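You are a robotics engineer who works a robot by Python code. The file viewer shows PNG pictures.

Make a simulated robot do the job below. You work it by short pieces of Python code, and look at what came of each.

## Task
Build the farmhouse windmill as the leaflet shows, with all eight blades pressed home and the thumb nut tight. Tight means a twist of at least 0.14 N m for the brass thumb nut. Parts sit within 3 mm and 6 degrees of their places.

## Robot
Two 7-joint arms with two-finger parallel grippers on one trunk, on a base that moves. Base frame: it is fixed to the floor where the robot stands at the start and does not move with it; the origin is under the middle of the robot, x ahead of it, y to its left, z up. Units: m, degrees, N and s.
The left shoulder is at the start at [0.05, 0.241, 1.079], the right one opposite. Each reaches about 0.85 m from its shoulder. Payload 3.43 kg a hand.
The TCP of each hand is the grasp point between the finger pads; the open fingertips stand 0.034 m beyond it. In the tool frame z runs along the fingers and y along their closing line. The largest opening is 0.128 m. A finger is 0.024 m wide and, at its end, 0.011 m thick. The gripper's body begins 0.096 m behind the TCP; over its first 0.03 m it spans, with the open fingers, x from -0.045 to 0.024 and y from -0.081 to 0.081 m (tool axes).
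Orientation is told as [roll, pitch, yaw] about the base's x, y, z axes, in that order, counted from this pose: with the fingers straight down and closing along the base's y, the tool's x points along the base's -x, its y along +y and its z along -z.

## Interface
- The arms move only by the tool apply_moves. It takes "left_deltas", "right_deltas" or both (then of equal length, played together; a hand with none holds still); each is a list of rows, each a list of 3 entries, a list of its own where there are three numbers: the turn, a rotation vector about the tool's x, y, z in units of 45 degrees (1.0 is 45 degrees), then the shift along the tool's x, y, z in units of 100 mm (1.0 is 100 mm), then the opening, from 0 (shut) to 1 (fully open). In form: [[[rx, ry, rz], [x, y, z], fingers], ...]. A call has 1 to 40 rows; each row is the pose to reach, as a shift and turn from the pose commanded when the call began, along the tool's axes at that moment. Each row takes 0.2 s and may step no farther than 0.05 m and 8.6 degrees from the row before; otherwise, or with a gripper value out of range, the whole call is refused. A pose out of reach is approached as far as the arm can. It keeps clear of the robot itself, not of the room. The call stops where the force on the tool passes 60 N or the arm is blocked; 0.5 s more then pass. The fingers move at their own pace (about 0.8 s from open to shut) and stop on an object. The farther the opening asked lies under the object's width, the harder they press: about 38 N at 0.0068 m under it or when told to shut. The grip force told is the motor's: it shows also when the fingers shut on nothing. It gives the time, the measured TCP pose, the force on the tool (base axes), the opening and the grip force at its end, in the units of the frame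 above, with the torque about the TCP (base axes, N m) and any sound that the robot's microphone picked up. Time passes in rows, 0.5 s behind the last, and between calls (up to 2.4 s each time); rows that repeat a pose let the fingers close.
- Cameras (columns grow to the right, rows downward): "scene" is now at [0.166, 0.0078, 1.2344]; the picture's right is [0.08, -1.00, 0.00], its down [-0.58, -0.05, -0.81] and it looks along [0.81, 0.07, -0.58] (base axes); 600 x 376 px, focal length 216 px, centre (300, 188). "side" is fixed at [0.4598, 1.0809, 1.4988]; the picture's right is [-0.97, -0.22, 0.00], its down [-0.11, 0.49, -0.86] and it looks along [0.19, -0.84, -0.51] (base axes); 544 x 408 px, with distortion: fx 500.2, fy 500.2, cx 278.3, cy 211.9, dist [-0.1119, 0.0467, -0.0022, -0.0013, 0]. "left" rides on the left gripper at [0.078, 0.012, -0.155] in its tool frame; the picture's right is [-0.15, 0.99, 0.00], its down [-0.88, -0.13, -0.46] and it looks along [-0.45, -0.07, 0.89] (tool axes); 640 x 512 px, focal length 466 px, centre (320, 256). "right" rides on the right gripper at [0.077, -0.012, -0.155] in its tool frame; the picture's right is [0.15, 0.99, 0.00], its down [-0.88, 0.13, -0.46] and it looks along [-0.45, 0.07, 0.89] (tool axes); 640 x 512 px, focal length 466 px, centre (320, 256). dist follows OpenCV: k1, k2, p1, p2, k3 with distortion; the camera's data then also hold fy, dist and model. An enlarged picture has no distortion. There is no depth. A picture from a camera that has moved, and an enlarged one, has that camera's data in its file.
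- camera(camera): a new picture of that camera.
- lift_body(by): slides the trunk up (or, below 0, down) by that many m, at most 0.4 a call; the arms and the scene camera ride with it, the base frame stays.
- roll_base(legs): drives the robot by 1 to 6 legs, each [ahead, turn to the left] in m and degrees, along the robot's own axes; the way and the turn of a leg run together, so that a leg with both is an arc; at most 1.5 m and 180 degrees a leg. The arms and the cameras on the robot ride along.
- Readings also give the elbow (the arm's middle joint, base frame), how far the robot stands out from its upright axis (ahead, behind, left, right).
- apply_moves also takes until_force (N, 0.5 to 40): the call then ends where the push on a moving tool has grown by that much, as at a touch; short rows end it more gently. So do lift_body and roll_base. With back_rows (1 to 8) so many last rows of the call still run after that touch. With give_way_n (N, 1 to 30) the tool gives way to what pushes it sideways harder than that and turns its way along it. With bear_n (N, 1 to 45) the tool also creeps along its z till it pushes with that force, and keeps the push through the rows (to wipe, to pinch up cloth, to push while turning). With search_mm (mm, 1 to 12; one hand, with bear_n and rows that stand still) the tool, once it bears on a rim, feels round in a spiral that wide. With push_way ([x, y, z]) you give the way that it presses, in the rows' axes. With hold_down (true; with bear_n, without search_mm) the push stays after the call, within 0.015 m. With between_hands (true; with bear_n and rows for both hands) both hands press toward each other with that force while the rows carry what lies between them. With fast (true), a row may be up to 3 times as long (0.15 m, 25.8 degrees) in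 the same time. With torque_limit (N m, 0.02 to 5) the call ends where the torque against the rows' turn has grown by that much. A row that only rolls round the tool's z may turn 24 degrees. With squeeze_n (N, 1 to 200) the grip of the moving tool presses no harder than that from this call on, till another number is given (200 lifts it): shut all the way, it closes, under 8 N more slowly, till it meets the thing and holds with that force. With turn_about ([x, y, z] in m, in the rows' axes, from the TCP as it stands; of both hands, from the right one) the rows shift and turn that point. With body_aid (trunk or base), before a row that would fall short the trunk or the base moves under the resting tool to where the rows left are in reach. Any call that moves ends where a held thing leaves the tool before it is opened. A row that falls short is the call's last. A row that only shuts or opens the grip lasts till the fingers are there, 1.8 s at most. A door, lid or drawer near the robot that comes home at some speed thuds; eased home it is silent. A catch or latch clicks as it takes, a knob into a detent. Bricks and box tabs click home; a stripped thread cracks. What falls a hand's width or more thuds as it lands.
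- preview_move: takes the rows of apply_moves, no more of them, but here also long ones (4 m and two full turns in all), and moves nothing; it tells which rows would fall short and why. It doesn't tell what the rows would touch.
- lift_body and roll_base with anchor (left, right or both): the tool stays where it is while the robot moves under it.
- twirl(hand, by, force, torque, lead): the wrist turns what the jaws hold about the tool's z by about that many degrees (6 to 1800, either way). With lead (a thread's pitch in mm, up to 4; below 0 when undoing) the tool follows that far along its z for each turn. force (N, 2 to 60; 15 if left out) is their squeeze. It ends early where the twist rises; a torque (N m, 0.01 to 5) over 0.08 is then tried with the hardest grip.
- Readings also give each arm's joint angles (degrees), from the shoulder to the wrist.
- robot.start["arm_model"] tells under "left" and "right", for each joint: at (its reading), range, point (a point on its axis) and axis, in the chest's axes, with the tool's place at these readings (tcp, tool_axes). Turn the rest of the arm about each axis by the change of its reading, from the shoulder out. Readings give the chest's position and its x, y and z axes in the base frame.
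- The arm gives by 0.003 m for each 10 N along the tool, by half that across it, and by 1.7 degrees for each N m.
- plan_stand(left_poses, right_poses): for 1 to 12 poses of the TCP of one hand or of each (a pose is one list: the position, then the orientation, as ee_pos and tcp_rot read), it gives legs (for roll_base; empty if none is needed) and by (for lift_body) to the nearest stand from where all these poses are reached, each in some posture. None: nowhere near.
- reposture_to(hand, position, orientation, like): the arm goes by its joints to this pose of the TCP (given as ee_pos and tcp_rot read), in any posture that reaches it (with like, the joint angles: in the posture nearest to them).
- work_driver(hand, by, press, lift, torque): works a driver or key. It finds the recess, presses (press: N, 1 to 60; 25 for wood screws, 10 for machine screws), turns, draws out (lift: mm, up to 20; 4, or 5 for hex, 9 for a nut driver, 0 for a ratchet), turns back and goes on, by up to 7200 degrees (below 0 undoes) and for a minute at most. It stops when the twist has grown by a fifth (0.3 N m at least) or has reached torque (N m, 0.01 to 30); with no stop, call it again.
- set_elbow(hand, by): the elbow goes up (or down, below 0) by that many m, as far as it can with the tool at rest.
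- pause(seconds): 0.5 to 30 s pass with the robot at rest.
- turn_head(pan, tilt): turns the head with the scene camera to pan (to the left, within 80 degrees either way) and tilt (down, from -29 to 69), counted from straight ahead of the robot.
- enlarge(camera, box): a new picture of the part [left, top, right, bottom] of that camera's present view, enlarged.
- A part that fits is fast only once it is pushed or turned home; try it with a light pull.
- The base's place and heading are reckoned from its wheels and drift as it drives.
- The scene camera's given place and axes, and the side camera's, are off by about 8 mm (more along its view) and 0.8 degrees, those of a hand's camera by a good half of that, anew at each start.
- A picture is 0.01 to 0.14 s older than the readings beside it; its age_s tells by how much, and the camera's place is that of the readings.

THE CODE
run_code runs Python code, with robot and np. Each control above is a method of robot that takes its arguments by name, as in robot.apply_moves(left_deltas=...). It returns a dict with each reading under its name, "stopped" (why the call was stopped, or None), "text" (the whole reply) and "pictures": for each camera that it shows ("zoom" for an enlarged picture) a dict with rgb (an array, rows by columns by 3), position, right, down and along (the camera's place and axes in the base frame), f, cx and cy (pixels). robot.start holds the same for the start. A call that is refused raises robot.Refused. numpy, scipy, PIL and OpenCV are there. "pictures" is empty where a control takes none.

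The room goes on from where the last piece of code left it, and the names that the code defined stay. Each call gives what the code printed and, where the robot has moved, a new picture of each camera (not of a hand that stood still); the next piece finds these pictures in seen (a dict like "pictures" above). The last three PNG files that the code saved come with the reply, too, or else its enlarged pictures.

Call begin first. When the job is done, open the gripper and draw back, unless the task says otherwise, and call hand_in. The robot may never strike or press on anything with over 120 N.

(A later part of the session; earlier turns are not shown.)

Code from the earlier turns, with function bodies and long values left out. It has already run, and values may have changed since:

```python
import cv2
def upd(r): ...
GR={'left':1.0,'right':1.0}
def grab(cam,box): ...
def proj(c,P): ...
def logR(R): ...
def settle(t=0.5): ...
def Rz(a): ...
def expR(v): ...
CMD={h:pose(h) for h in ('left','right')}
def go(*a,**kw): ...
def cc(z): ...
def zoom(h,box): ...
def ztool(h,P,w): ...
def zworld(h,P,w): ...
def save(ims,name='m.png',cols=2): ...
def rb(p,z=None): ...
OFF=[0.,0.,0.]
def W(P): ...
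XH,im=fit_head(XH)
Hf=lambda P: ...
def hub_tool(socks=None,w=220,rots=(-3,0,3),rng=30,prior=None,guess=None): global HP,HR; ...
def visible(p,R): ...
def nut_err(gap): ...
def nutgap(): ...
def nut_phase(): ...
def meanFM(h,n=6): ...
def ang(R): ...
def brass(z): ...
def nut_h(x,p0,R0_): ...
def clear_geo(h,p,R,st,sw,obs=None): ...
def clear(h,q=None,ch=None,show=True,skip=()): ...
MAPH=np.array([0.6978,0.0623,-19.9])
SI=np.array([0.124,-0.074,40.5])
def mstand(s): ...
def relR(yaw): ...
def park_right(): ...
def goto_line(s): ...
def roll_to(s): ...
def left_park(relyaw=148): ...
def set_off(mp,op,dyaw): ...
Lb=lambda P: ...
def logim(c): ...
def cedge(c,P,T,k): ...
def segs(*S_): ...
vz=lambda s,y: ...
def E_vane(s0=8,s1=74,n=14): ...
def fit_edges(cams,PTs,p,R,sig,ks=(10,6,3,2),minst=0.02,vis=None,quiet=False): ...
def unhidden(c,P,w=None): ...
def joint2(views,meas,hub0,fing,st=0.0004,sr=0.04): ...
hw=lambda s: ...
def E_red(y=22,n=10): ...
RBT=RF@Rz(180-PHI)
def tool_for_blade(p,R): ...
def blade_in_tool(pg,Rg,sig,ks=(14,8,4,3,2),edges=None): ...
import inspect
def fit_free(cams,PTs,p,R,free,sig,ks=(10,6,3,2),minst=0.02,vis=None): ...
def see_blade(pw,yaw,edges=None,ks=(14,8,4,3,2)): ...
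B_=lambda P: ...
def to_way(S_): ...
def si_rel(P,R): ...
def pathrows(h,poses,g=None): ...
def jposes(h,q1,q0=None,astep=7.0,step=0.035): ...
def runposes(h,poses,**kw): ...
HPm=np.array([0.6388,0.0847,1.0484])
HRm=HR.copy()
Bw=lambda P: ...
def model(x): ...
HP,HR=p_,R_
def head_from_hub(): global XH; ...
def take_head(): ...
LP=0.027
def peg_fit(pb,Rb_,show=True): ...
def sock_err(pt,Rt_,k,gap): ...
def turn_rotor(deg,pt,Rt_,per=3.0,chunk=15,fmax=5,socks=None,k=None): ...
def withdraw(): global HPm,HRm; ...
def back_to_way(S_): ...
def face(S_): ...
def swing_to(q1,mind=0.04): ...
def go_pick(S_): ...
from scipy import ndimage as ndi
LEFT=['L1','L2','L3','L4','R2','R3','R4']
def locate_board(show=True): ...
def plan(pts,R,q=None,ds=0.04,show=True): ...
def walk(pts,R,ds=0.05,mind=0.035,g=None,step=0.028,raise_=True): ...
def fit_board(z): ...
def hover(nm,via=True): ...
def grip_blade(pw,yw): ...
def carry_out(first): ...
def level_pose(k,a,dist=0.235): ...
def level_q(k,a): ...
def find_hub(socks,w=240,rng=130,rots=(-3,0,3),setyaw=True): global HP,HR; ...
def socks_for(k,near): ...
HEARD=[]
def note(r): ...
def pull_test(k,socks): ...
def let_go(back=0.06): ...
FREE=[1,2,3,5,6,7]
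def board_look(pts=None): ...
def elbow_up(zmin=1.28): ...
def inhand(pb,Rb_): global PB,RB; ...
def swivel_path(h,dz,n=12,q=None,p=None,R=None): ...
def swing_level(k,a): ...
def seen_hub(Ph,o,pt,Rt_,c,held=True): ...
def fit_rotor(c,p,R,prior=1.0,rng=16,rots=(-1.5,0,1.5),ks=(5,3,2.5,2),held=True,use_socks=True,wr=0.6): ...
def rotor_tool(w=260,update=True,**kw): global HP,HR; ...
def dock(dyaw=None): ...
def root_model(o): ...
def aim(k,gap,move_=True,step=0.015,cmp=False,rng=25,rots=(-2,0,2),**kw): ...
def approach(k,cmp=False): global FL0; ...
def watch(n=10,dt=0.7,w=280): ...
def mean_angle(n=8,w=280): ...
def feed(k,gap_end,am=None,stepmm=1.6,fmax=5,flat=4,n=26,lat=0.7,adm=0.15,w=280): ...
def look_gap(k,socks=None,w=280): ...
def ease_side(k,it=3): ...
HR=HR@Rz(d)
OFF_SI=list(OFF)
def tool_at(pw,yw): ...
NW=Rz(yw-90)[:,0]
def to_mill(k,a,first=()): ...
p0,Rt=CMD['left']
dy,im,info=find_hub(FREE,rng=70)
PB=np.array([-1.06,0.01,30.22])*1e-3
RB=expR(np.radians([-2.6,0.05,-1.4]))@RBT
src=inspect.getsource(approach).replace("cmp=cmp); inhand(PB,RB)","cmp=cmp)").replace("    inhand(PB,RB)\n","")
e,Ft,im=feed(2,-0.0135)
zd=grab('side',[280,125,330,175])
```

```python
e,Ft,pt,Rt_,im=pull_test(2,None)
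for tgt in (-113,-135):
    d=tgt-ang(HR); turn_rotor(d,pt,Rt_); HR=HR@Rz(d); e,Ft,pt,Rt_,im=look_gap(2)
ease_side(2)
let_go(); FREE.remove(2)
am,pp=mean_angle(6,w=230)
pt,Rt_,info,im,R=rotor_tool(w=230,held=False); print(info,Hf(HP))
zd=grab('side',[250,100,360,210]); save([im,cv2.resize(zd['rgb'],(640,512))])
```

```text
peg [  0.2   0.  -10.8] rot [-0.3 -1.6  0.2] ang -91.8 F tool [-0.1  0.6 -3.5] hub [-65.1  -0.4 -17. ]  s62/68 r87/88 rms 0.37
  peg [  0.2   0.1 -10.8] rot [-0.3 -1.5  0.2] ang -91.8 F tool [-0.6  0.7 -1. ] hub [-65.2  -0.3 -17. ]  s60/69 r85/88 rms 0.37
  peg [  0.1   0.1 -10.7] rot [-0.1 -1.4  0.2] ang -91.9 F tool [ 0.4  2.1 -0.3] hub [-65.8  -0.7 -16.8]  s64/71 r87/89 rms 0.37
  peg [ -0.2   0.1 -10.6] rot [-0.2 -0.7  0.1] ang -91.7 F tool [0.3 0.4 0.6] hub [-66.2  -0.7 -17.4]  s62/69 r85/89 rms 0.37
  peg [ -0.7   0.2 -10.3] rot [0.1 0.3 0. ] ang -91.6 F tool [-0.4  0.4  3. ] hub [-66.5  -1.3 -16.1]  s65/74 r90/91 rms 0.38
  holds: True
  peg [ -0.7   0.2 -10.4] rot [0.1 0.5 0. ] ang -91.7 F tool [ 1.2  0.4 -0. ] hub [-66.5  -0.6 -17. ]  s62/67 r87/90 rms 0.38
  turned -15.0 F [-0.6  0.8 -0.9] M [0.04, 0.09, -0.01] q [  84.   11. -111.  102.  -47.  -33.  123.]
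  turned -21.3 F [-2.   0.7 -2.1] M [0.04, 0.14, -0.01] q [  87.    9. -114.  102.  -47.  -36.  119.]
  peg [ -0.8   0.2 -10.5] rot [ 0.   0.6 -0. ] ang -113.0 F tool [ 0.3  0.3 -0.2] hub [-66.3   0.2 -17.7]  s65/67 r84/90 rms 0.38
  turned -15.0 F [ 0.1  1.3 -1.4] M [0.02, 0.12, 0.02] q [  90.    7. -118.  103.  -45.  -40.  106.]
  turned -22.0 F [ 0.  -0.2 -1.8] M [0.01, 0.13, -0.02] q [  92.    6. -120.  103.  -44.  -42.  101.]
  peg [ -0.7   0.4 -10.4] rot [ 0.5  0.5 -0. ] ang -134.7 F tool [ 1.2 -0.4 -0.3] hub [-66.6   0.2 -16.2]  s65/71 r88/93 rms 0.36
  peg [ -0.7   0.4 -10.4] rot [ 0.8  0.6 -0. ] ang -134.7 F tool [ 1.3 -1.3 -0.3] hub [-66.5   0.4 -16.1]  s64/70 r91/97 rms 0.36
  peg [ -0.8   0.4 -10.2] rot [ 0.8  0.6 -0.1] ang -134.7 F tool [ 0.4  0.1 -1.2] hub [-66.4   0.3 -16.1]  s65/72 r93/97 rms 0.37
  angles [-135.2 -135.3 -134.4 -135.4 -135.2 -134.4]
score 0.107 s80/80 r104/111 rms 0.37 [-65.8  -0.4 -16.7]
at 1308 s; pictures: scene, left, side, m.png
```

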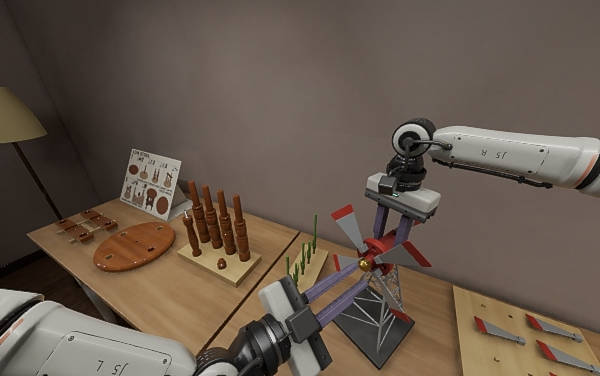

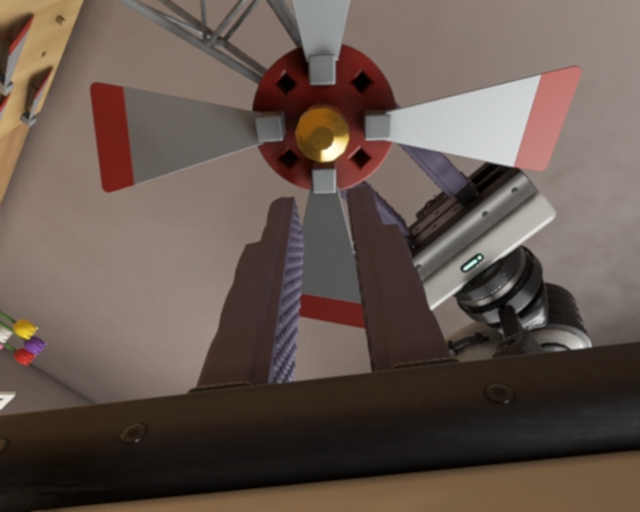

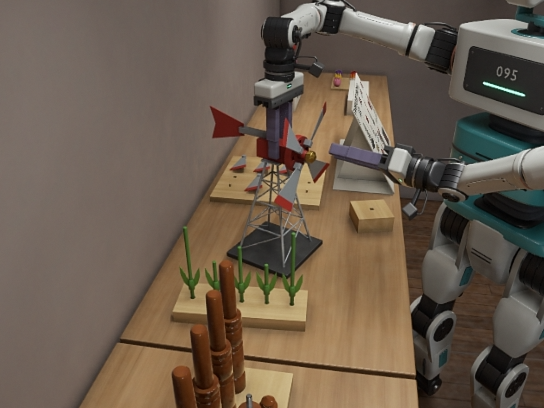

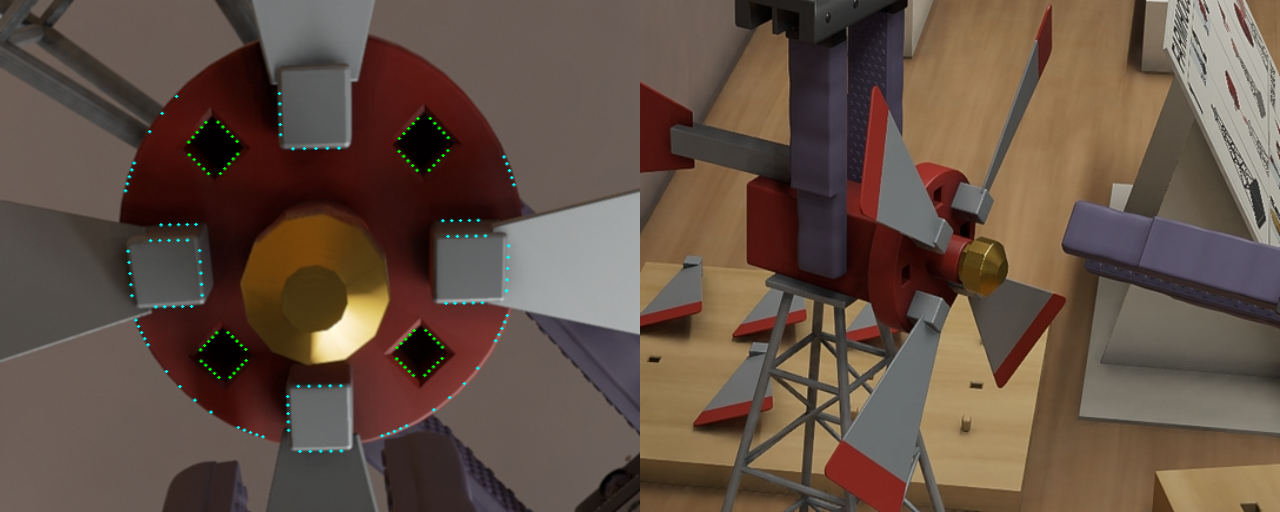

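```python
LEAN=0
withdraw(); OFF_SI=list(OFF); print(HPm,np.round(OFF_SI,4))
SR=[0.17,-0.38,-55]
go_pick(SR)
OFF[1]-=0.009; OFF[2]-=0.6
def locate_board2():
    z=zoom('left',[0,0,640,512]); fit_board(z); return fit_board(z)
im=board_look([W([0.68,-0.56,1.13]),W([0.75,-0.49,1.03]),W([0.79,-0.44,0.98])])
pw,yw,ims=hover('R2',via=False); save([im]+ims)
```

```text
[0.6358 0.0855 1.0475] [-0.0029  0.0077  0.3709]
  back -0.141 in 0.252
base [0.0234, -0.173, 46.5] chest [0.0206, -0.1714, 1.2248] travel [-0.396, 0.005] stopped None
  swing clearance 0.115
  q [ 132.   50. -108.  113.  -60.   94.   38.] elbow [-0.1723, 0.3026, 1.3639] w 0.0214
base [0.0213, -0.1717, -53.4] chest [0.0229, -0.1712, 1.226] travel [-0.397, 0.004] stopped None
base [0.0211, -0.1734, -54.5] chest [0.0229, -0.1712, 1.226] travel [-0.397, 0.004] stopped None
base [0.1643, -0.3808, -55.1] chest [0.1669, -0.378, 1.2263] travel [-0.397, 0.004] stopped None
[  0.1669  -0.378  -54.9765] [  0.1682  -0.3758 -54.6291]
  clear {}
  at [ 0.676 -0.561  1.13 ] [ 126.   58. -111.  101.  -70.   96.   20.] elbow [ 0.68 -0.26  1.32] clear 0.17
  at [ 0.746 -0.492  1.03 ] [ 119.   72. -118.  102.  -82.   88.    7.] elbow [ 0.69 -0.2   1.27] clear 0.134
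  at [ 0.786 -0.442  0.98 ] [ 114.   80. -119.  100.  -87.   84.   -2.] elbow [ 0.68 -0.16  1.25] clear 0.145
   R3 [2.  2.9] [25. 52.] True
   R2 [1.8 2.4] [25. 55.] True
  OFF [0.001  0.0193 1.9709]
  OFF [0.0007 0.0189 2.2267]
  board n 88/112 inl 88 med 0.26
  OFF [0.0007 0.0189 2.2335]
  board n 88/112 inl 88 med 0.26
  at [ 0.767 -0.411  0.874] [ 101.   83. -124.  102.  -94.   67.   -0.] elbow [ 0.68 -0.15  1.23] clear 0.12
  clear {'leaflet': (0.115, 'body')}
   n 76/84 inl 75 med 0.25 root in tool [-3.9 -0.3 48.3] rot [-0.3 -0.2  0.5] world [ 0.7664 -0.4094  0.794 ] 94.7
at 1348 s; pictures: scene, right, left, side, m.png
```

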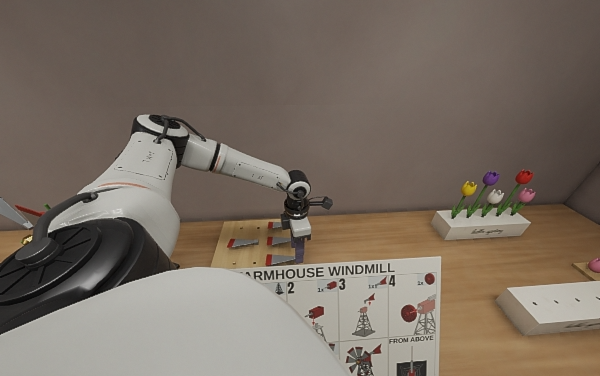

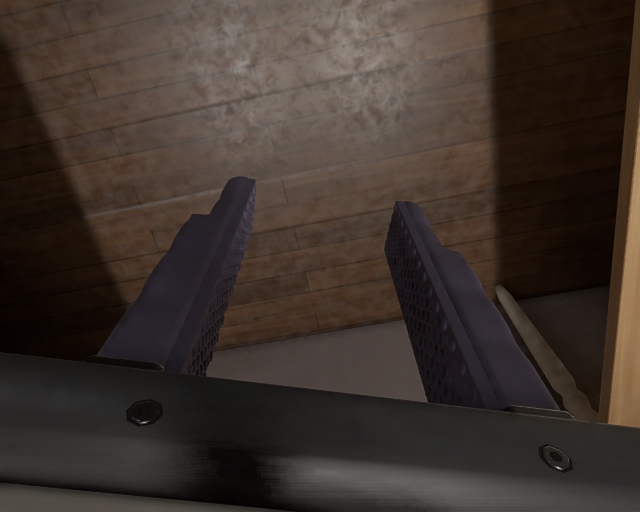

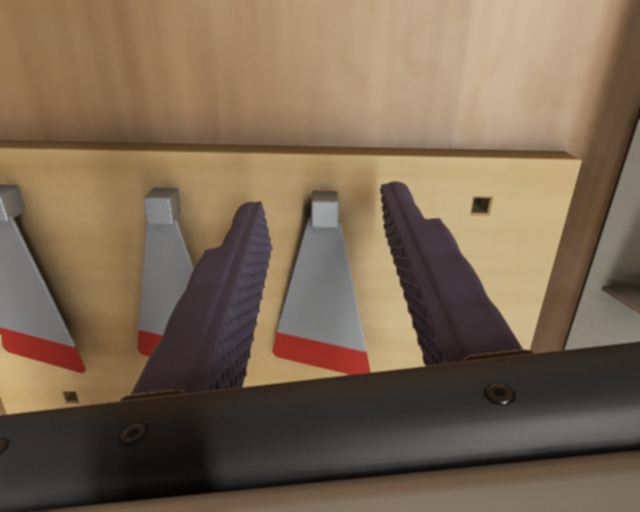

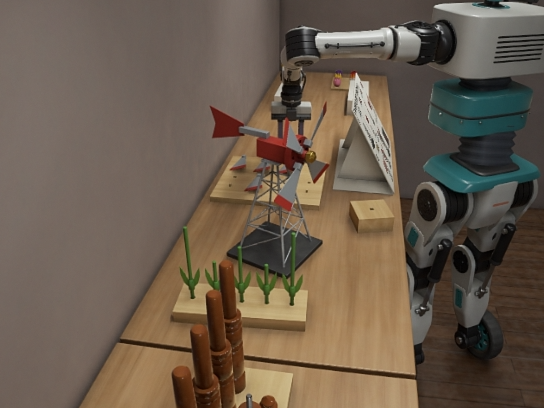

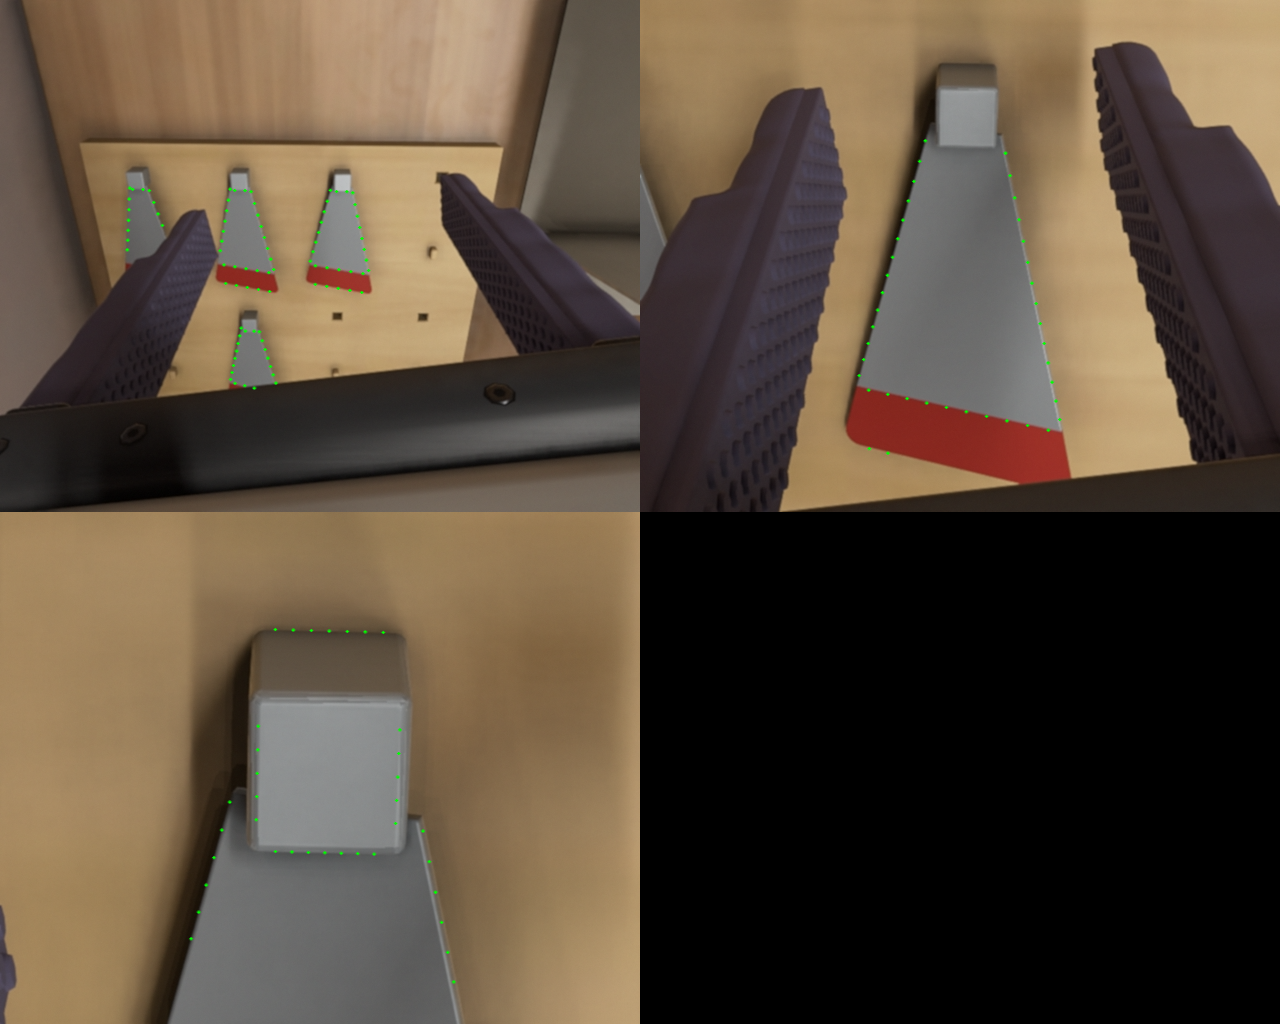

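```python
PBT=np.array([-0.0011,0,0.0302])
pb,Rb_,ims2=grip_blade(pw,yw); RB0=Rb_.copy(); ims3=inhand(pb,Rb_); save(ims2+ims3); LEFT.remove('R2')
```

```text
servo err mm [ 1.2  1.  -0.1] deg [-0.07  0.15 -0.4 ]
   n 58/84 inl 51 med 0.35 root in tool [-0.4  1.4 30.1] rot [ 0.2 -0.  -0.2] world [ 0.7664 -0.4093  0.794 ] 94.5
  servo err mm [ 0.6 -0.1  0. ] deg [-0.25 -0.19  0.09]
   n 55/84 inl 52 med 0.39 root in tool [-1.7  0.3 30.2] rot [-0.1 -0.3  0.5] world [ 0.7667 -0.409   0.794 ] 94.1
  before closing F [-1.1 -1.4 -0.3]
  width 0.0134 F [ 0.  -0.3  0.3]
  pull [np.float64(0.2), np.float64(0.8), np.float64(1.0), np.float64(1.5), np.float64(0.6), np.float64(1.2)]
  in hand n 43/57 inl 41 med 0.40 [-1.91 -0.   30.23] rot [-0.1  0.  -0.3] tip [-1.91  0.03 57.23] w 0.0134
at 1365 s; pictures: scene, left, side, m.png
```

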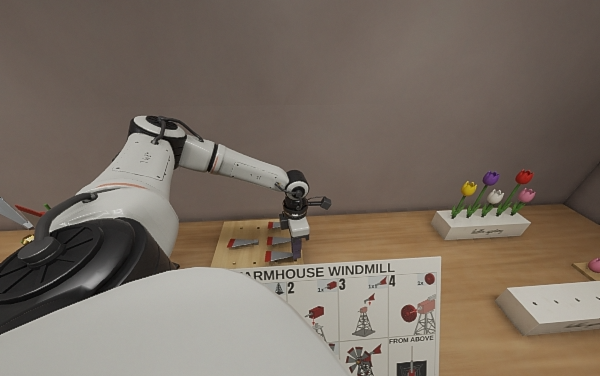

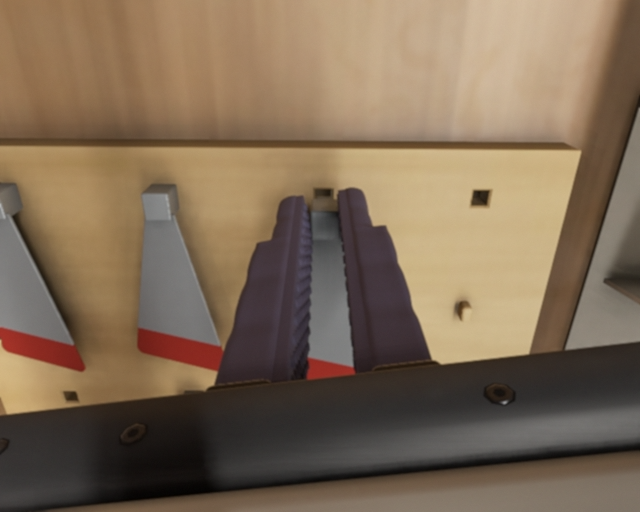

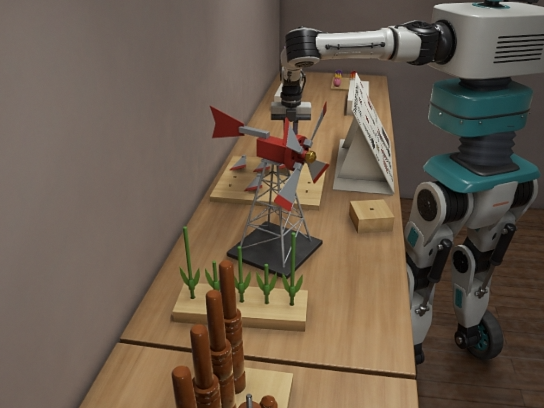

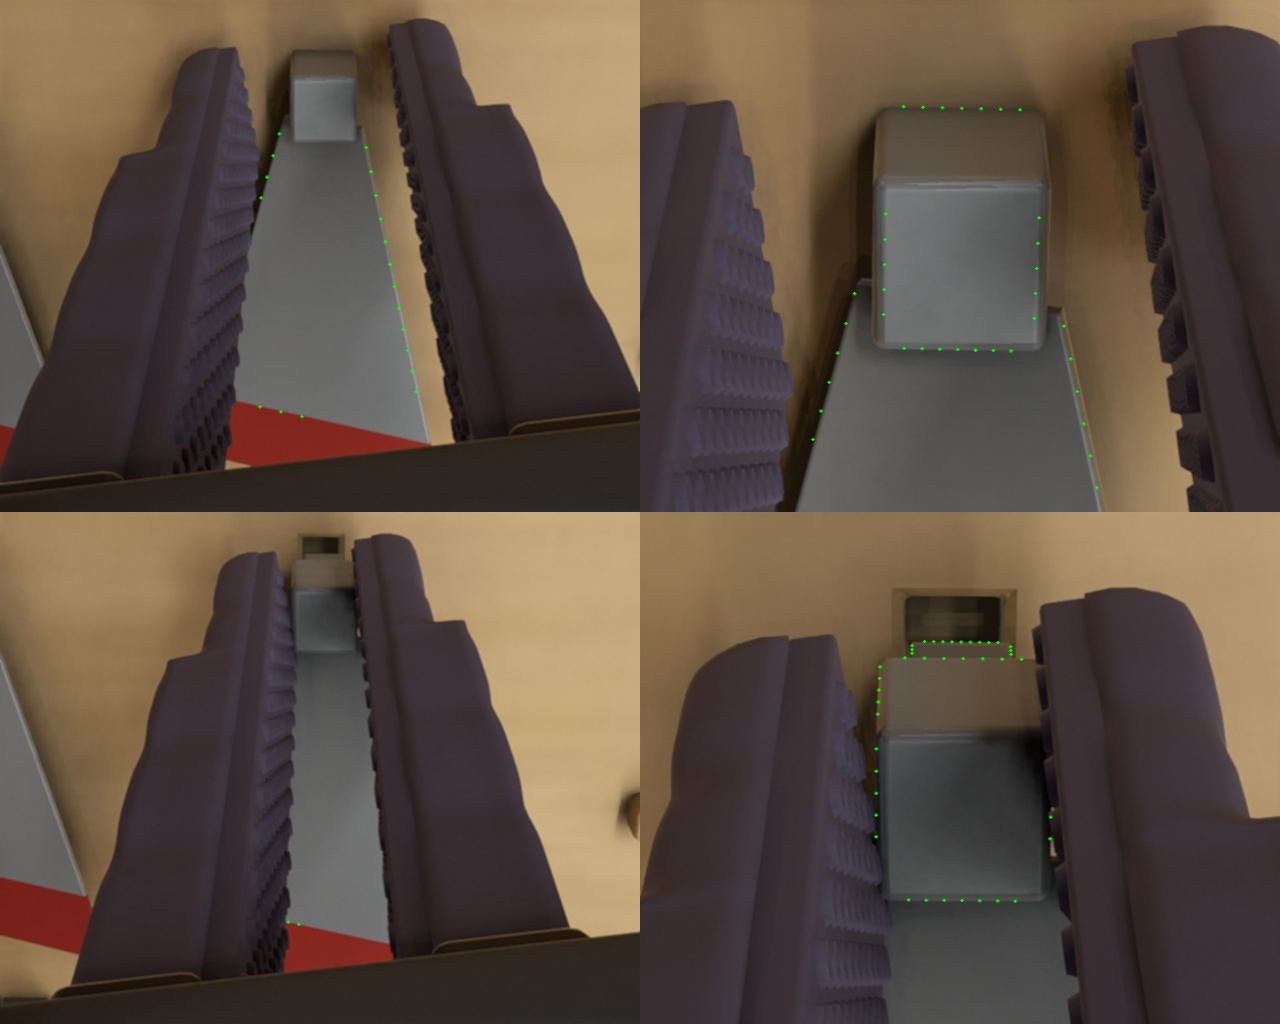

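```python
def find_hub(socks=None,w=240,rng=22,rots=(-6,-4,-2,0,2,4,6)):
    global HP,HR
    HP=W(HPm); HR=Rz(OFF[2])@HRm; H0=HP.copy()
    z=zworld('left',HP,w); c=cc(z); I=z['rgb'].astype(float)
    m=(I[...,0]>1.12*I[...,1])&(I[...,0]<1.75*I[...,1])&(I[...,1]>1.9*I[...,2])&(I[...,1]>30); m=ndi.binary_fill_holes(ndi.binary_closing(m,iterations=3)); m=ndi.binary_opening(m,iterations=5)
    lab,n=ndi.label(m); Pn=HP+HR[:,2]*0.030; uv0=proj(c,Pn); ce=[np.array(ndi.center_of_mass(lab==i))[::-1]+0.5 for i in range(1,n+1) if (lab==i).sum()>1500]
    uv=min(ce,key=lambda a:np.linalg.norm(a-uv0)); dep=(Pn-np.array(c['position']))@c['along']; d=uv-uv0; assert np.linalg.norm(d)<150
    HP=HP+(d[0]*np.array(c['right'])+d[1]*np.array(c['down']))*dep/c['f']; R0_=HR.copy()
    for j in range(2): pt,Rt_,info,im,R=rotor_tool(w=w-40,rng=rng if j==0 else 8,rots=rots if j==0 else (-1.5,0,1.5),prior=1.0,ks=(7,5,3,2.5,2) if j==0 else (4,3,2))
    dy=np.degrees(np.arctan2(-HR[1,2],-HR[0,2]))-MAPH[2]
    print('  hub',info,'shift',((HP-H0)*1e3).round(1),'rot',np.degrees(logR(HR@R0_.T)).round(1),'dyaw %.1f'%dy); return dy,im,info
def inhand2():
    return inhand(PB,RB0)
src=inspect.getsource(to_mill).replace("inhand(PB,RB)","inhand2()").replace("find_hub(FREE,rots=(-6,-3,0,3,6))","find_hub()"); exec(src); TO_MILL_SRC=src
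p0,Rt=CMD['left']; go('left',p0+[0,0,0.04],Rt,step=0.015)
dy=to_mill(7,-135,[W([0.76,-0.45,0.96])])
```

```text
  at [ 0.77  -0.429  0.96 ] [ 106.   84. -112.  105.  -90.   83.   -1.] elbow [ 0.67 -0.15  1.23] clear 0.127
  at [ 0.752 -0.479  1.04 ] [ 110.   76. -105.  103.  -84.   94.    6.] elbow [ 0.69 -0.19  1.25] clear 0.146
  at [ 0.695 -0.552  1.135] [ 119.   60. -102.   98.  -74.  101.   18.] elbow [ 0.69 -0.26  1.31] clear 0.162
  clear {}
  back -0.256 in 0.135
base [0.0199, -0.1622, -55.0] chest [0.0192, -0.1624, 1.2269] travel [-0.398, 0.003] stopped None
base [0.018, -0.1646, 40.6] chest [0.0194, -0.1627, 1.2269] travel [-0.398, 0.003] stopped None
  elbow [-0.1307, 0.3159, 1.3875] [140.0, 48.5, -117.9, 113.3, -56.8, 89.3, 35.2]
  clear {}
  level q [  65.   40. -107.  121.  -62.  -33.  -50.] blade tip robot x min 0.303 y min -0.094 z 0.92 1.1
  swing clearance 0.152
  q [  94.   45. -106.  117.  -65.   26.   -8.] elbow [-0.0543, 0.3599, 1.2397] w 0.0133
  level q [  65.   40. -107.  121.  -62.  -33.  -50.] blade tip robot x min 0.372 y min -0.095 z 0.92 0.93
  swing clearance 0.114
  q [  74.   37. -118.  121.  -63.  -40.  -43.] elbow [-0.0214, 0.3418, 1.1448] w 0.0133
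  hub score 0.106 s73/73 r110/117 rms 0.29 shift [-2.3  7.2 -0.2] rot [ 0.5 -0.5  0.8] dyaw 1.0
  in hand n 40/57 inl 38 med 0.25 [-1.84 -0.02 30.23] rot [ 0.1  0.1 -0.7] tip [-1.78 -0.06 57.23] w 0.0133
at 1392 s; pictures: scene, right, left, side, m.png
```

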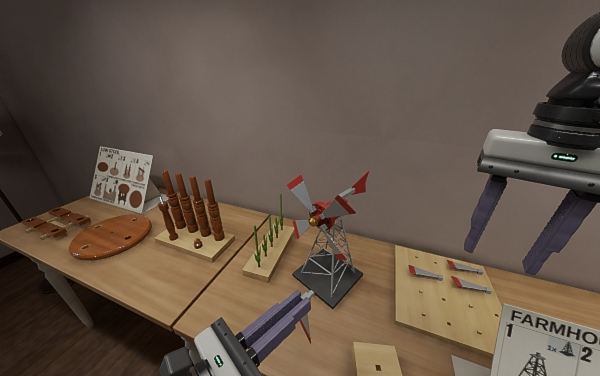

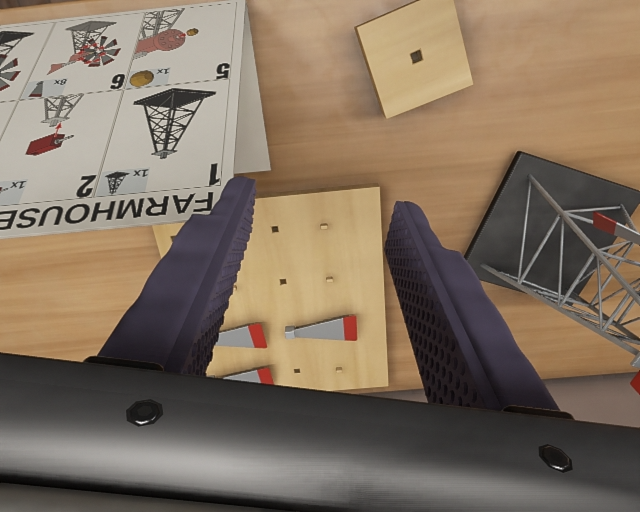

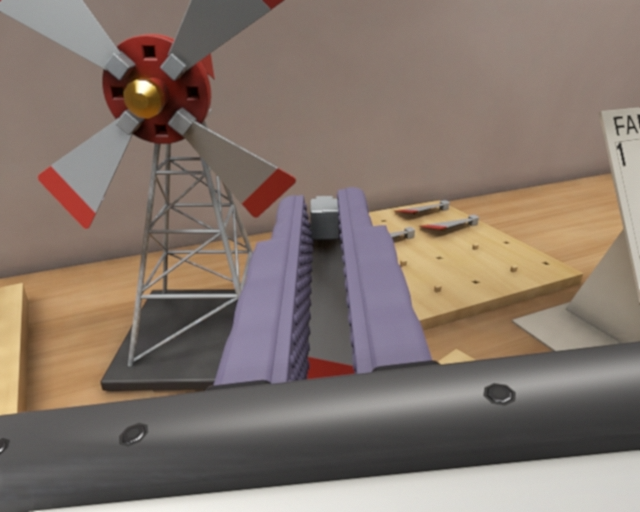

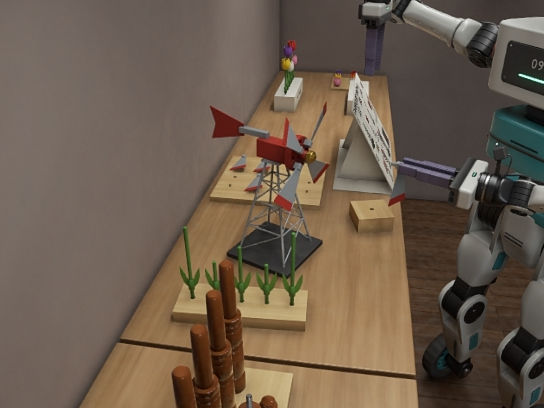

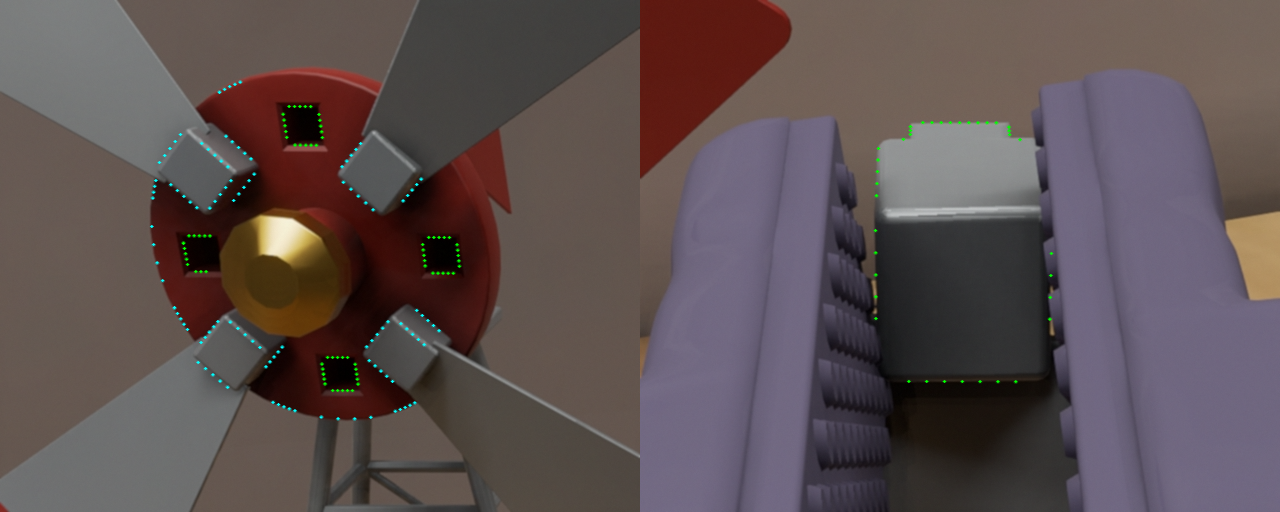

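```python
def head_from_hub():
    global XH
    yaw=0.5*(np.degrees(np.arctan2(-HR[1,2],-HR[0,2]))+MAPH[2]+0.3+OFF[2]); XH=np.r_[HP[:2]+Rz(yaw)[:2,0]*0.0645,1.0642,yaw]; print('  head guess',XH.round(4))
def dock_and_hold():
    dock(0.6); find_hub(); set_off(HPm,HP,0.6)
    head_from_hub(); g=XH.copy(); take_head(); set_off([MAPH[0],MAPH[1]+0.0012],XH[:2],XH[3]-MAPH[2]); print('  head vs guess',((XH-g)*[1e3,1e3,1e3,1]).round(1),Hf(HP))
dock_and_hold(); approach(7)
```

```text
OFF [-0.0041  0.0151  0.6   ]
base [0.0198, -0.162, 44.5] chest [0.0194, -0.1627, 1.2265] travel [-0.398, 0.003] stopped None
base [0.1143, -0.0724, 44.7] chest [0.1175, -0.0684, 1.225] travel [-0.398, 0.004] stopped None
[ 0.1175 -0.0684 44.5016] [ 0.1186 -0.0649 41.1   ]
  hub score 0.106 s80/80 r115/119 rms 0.35 shift [-0.2 -1.1 -1.1] rot [ 0.4 -1.1  0.9] dyaw 1.3
  OFF [-0.0043  0.014   0.6   ]
  head guess [  0.6896   0.0781   1.0642 -18.7766]
fit n=87 inl=85 med=0.03
head [  0.6909   0.0778   1.065  -18.8165]
  servo err mm [ 0.2 -0.8 -0.1] deg [ 0.04 -0.08  0.21]
  right width 0.036
  right net force [0.3 0.  5.1] M [0.02, 0.07, 0.01]
  OFF [-0.0019  0.0143  1.0835]
  head vs guess [ 1.4 -0.4  0.8 -0. ] [-65.9  -0.1 -18.7]
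  hub score 0.104 s80/80 r113/119 rms 0.34 ang -136.4 | peg radial,tang,gap [ -4.02 -18.64 132.7 ] rot [-2.8  -1.61  1.53]
  hub score 0.100 s80/80 r125/132 rms 0.38 ang -137.1 | peg radial,tang,gap [ 0.06 -0.13 58.95] rot [-0.21 -0.03  0.67]
  hub score 0.102 s75/75 r120/123 rms 0.39 ang -137.0 | peg radial,tang,gap [-0.75 -0.19 30.04] rot [-0.03 -0.28  0.  ]
  hub score 0.099 s68/68 r113/116 rms 0.39 ang -136.6 | peg radial,tang,gap [ 1.76 -0.86 12.8 ] rot [-0.08 -0.39 -0.5 ]
  hub score 0.098 s61/62 r107/111 rms 0.38 ang -136.2 | peg radial,tang,gap [ 0.37 -0.14  4.65] rot [-0.01 -0.17 -0.61]
  F [-0.6 -0.2 -0.6] [72.1, 14.6, -111.3, 98.5, -59.6, -36.4, -40.8]
at 1423 s; pictures: scene, right, left, side, h.png, m.png
```

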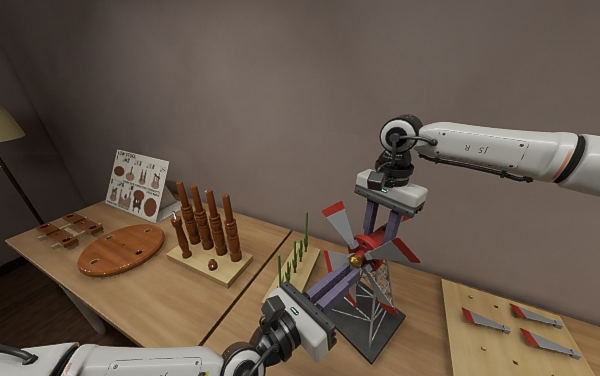

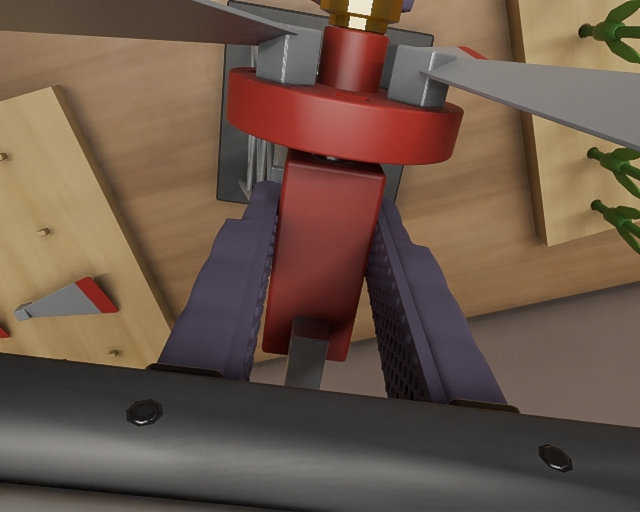

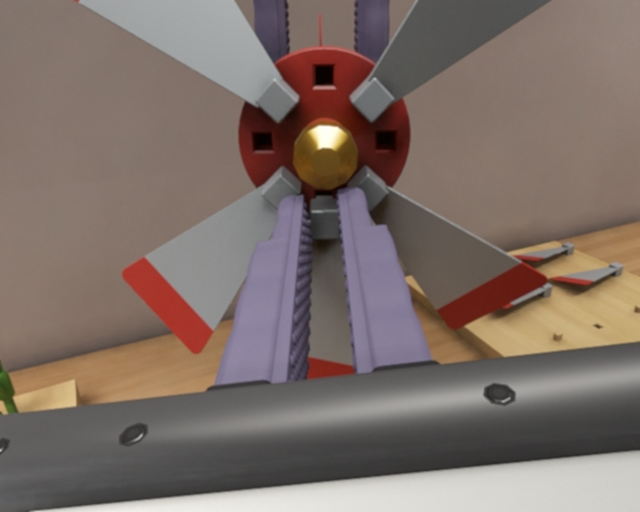

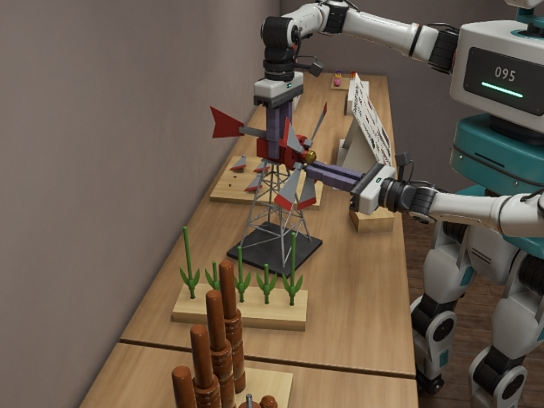

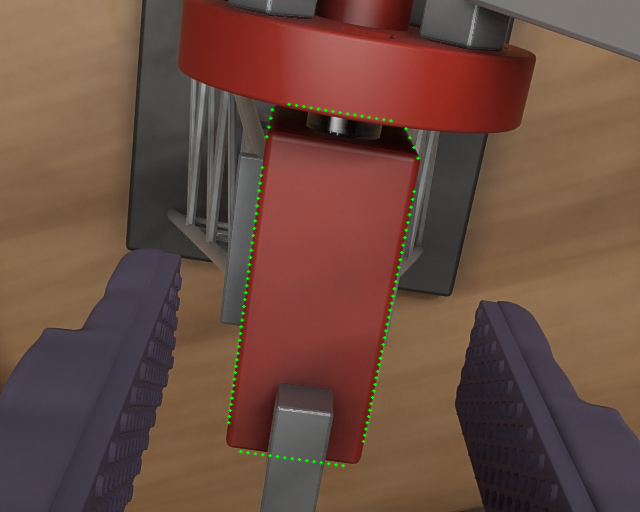

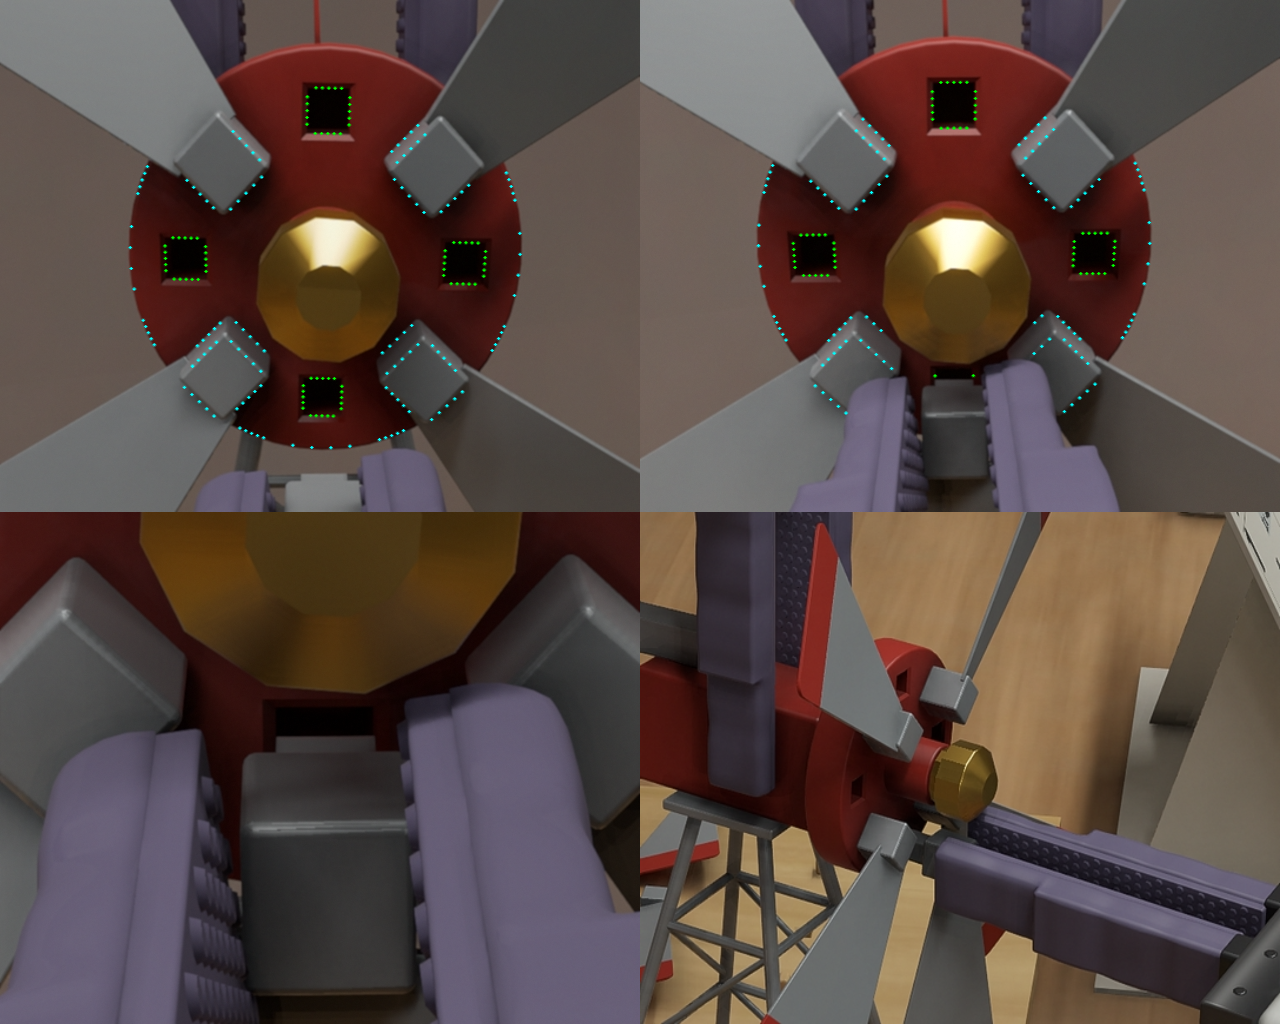

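```python
am,pp=mean_angle(5); HEARD.clear()
e,Ft,im=feed(7,-0.0061,am=am,fmax=2.5,stepmm=1.4); print(HEARD)
z=ztool('left',PB+[0,0,0.01],140); zd=grab('side',[285,140,325,180]); save([z['rgb'],cv2.resize(zd['rgb'],(640,512))])
```

```text
angles [-136.9 -137.  -136.2 -136.8 -137.2]
  peg [0.4 0.1 4.7] rot [ 0.  -0.2 -0.4] ang -136.4 F tool [-0.8  0.  -1.7] R ax 0.1 w 0.0133  s62/62 r108/111 rms 0.37
  peg [0.2 0.8 3.5] rot [ 0.  -0.2  0.5] ang -137.2 F tool [-0.4  0.5 -1. ] R ax 1.0 w 0.0133  s60/60 r107/111 rms 0.39
  peg [ 0.  -0.4  3. ] rot [-0.  -0.2 -0.4] ang -136.3 F tool [-0.6  0.2 -0.3] R ax 0.4 w 0.0133  s60/60 r108/110 rms 0.38
  peg [-0.4  0.2  0.8] rot [ 0.  -0.1  0.2] ang -136.9 F tool [-0.2  0.5  0.5] R ax 1.4 w 0.0133  s60/60 r105/109 rms 0.38
  peg [-0.3 -0.2 -0.9] rot [ 0.1 -0.2 -0.5] ang -136.3 F tool [ 0.1 -0.6 -1.1] R ax 0.4 w 0.0133  s60/60 r106/108 rms 0.37
  peg [-0.3 -0.1 -1.4] rot [ 0.3  0.1 -1.8] ang -134.6 F tool [-1.2 -0.3 -1.7] R ax 0.9 w 0.0133  s60/60 r106/109 rms 0.39
  peg [-0.2 -0.  -3.7] rot [ 0.4  0.1 -0.8] ang -135.6 F tool [-0.6  0.2 -1.5] R ax -0.4 w 0.0133  s60/60 r105/109 rms 0.39
  peg [-0.2  0.  -4.9] rot [ 0.4  0.1 -0.9] ang -135.5 F tool [-2.2 -0.5 -0.3] R ax 0.2 w 0.0133  s60/60 r103/108 rms 0.38
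  peg [-0.2 -0.1 -5.3] rot [ 0.4  0.2 -0.1] ang -136.3 F tool [-0.3 -0.1 -0.2] R ax -0.2 w 0.0133  s60/60 r103/109 rms 0.37
  peg [-0.2 -0.1 -5.8] rot [ 0.4  0.2 -1.5] ang -134.9 F tool [-0.5  0.4 -0.1] R ax -0.0 w 0.0133  s60/60 r102/106 rms 0.41
[]
at 1436 s; pictures: scene, left, side, m.png
```

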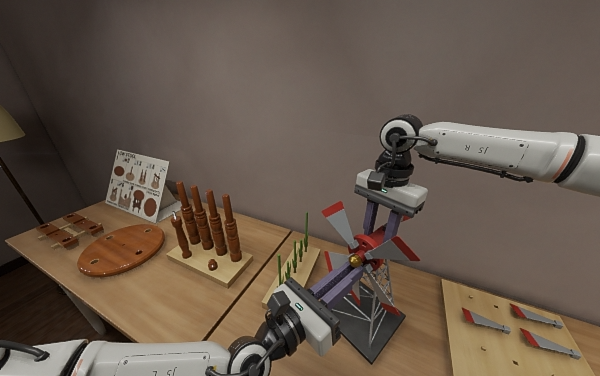

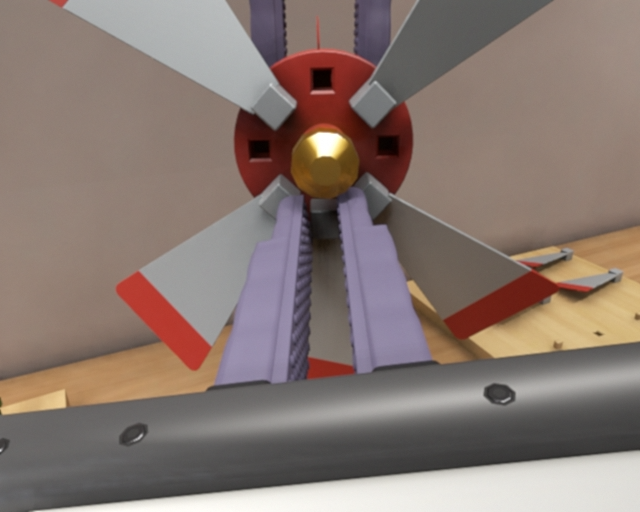

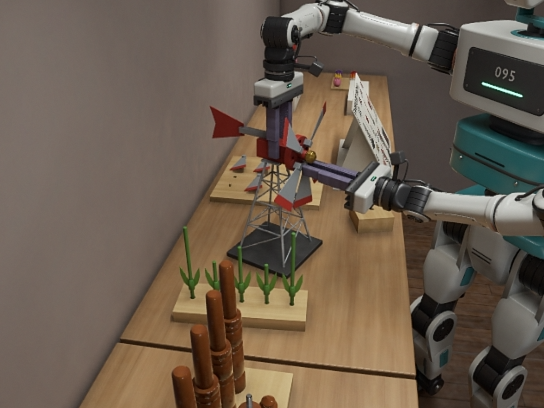

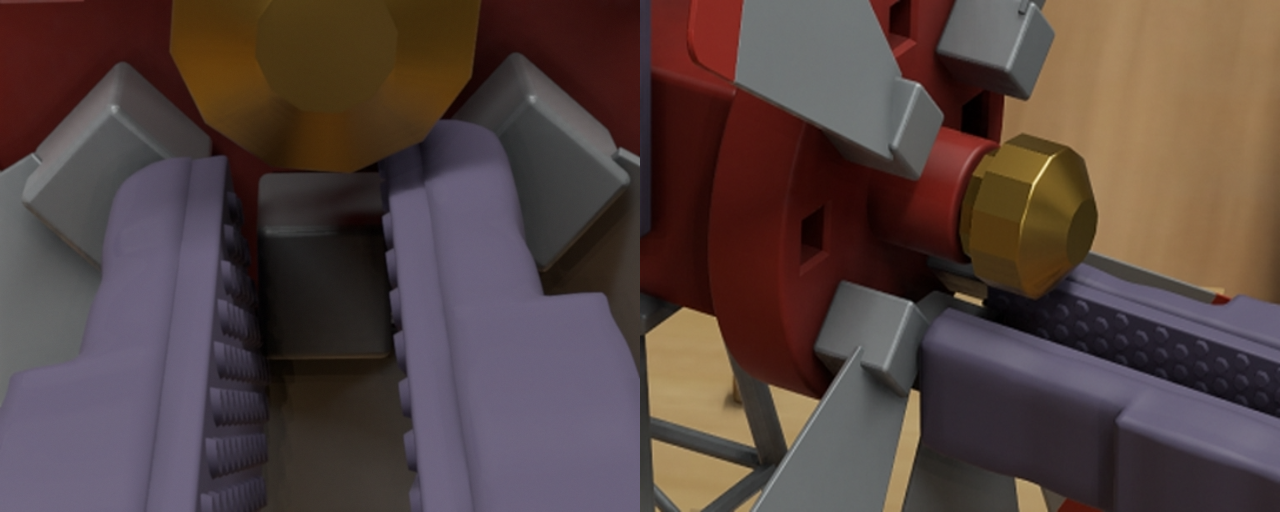

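```python
e,Ft,im=feed(7,-0.0067,fmax=2.2,stepmm=0.6,n=3)
def loosen():
    p0,R0_=CMD['left']
    rows=[[[0,0,0],[0,0,0],0.14]]*2+[[[0,0,0],[0,0,-0.033],0.14],[[0,0,0],[0,0,-0.068],0.14],[[0,0,0],[0,0,-0.068],0.14]]
    r=note(upd(robot.apply_moves(left_deltas=rows))); GR['left']=0.14; CMD['left']=(p0-R0_[:,2]*0.0068,R0_); assert not r['stopped']
    z=ztool('left',PB+[0,0,0.016],140); zd=grab('side',[275,110,345,190]); return [z['rgb'],cv2.resize(zd['rgb'],(640,512))]
ims=loosen(); save(ims)
pt,Rt_,info,im,R=rotor_tool(w=280); print(info,(sock_err(pt,Rt_,7,0)[2]*1e3).round(1),ang(HR))
```

```text
peg [-0.2 -0.1 -5.8] rot [ 0.4  0.1 -1.7] ang -134.8 F tool [-0.8 -0.5 -0.9] R ax 0.3 w 0.0133  s60/60 r105/108 rms 0.39
  peg [-0.1  0.1 -6.2] rot [ 0.4  0.1 -2.5] ang -134.0 F tool [-1.  -0.3 -2. ] R ax 0.1 w 0.0133  s60/60 r103/107 rms 0.39
  peg [-0.1  0.  -6.4] rot [ 0.1 -0.  -2.3] ang -134.1 F tool [-0.5 -1.2 -3.3] R ax 0.9 w 0.0133  s60/60 r100/105 rms 0.39
score 0.102 s60/60 r102/106 rms 0.38 [ 0.1  0.3 -1.3] -135.38773181177484
at 1441 s; pictures: scene, left, side, m.png
```

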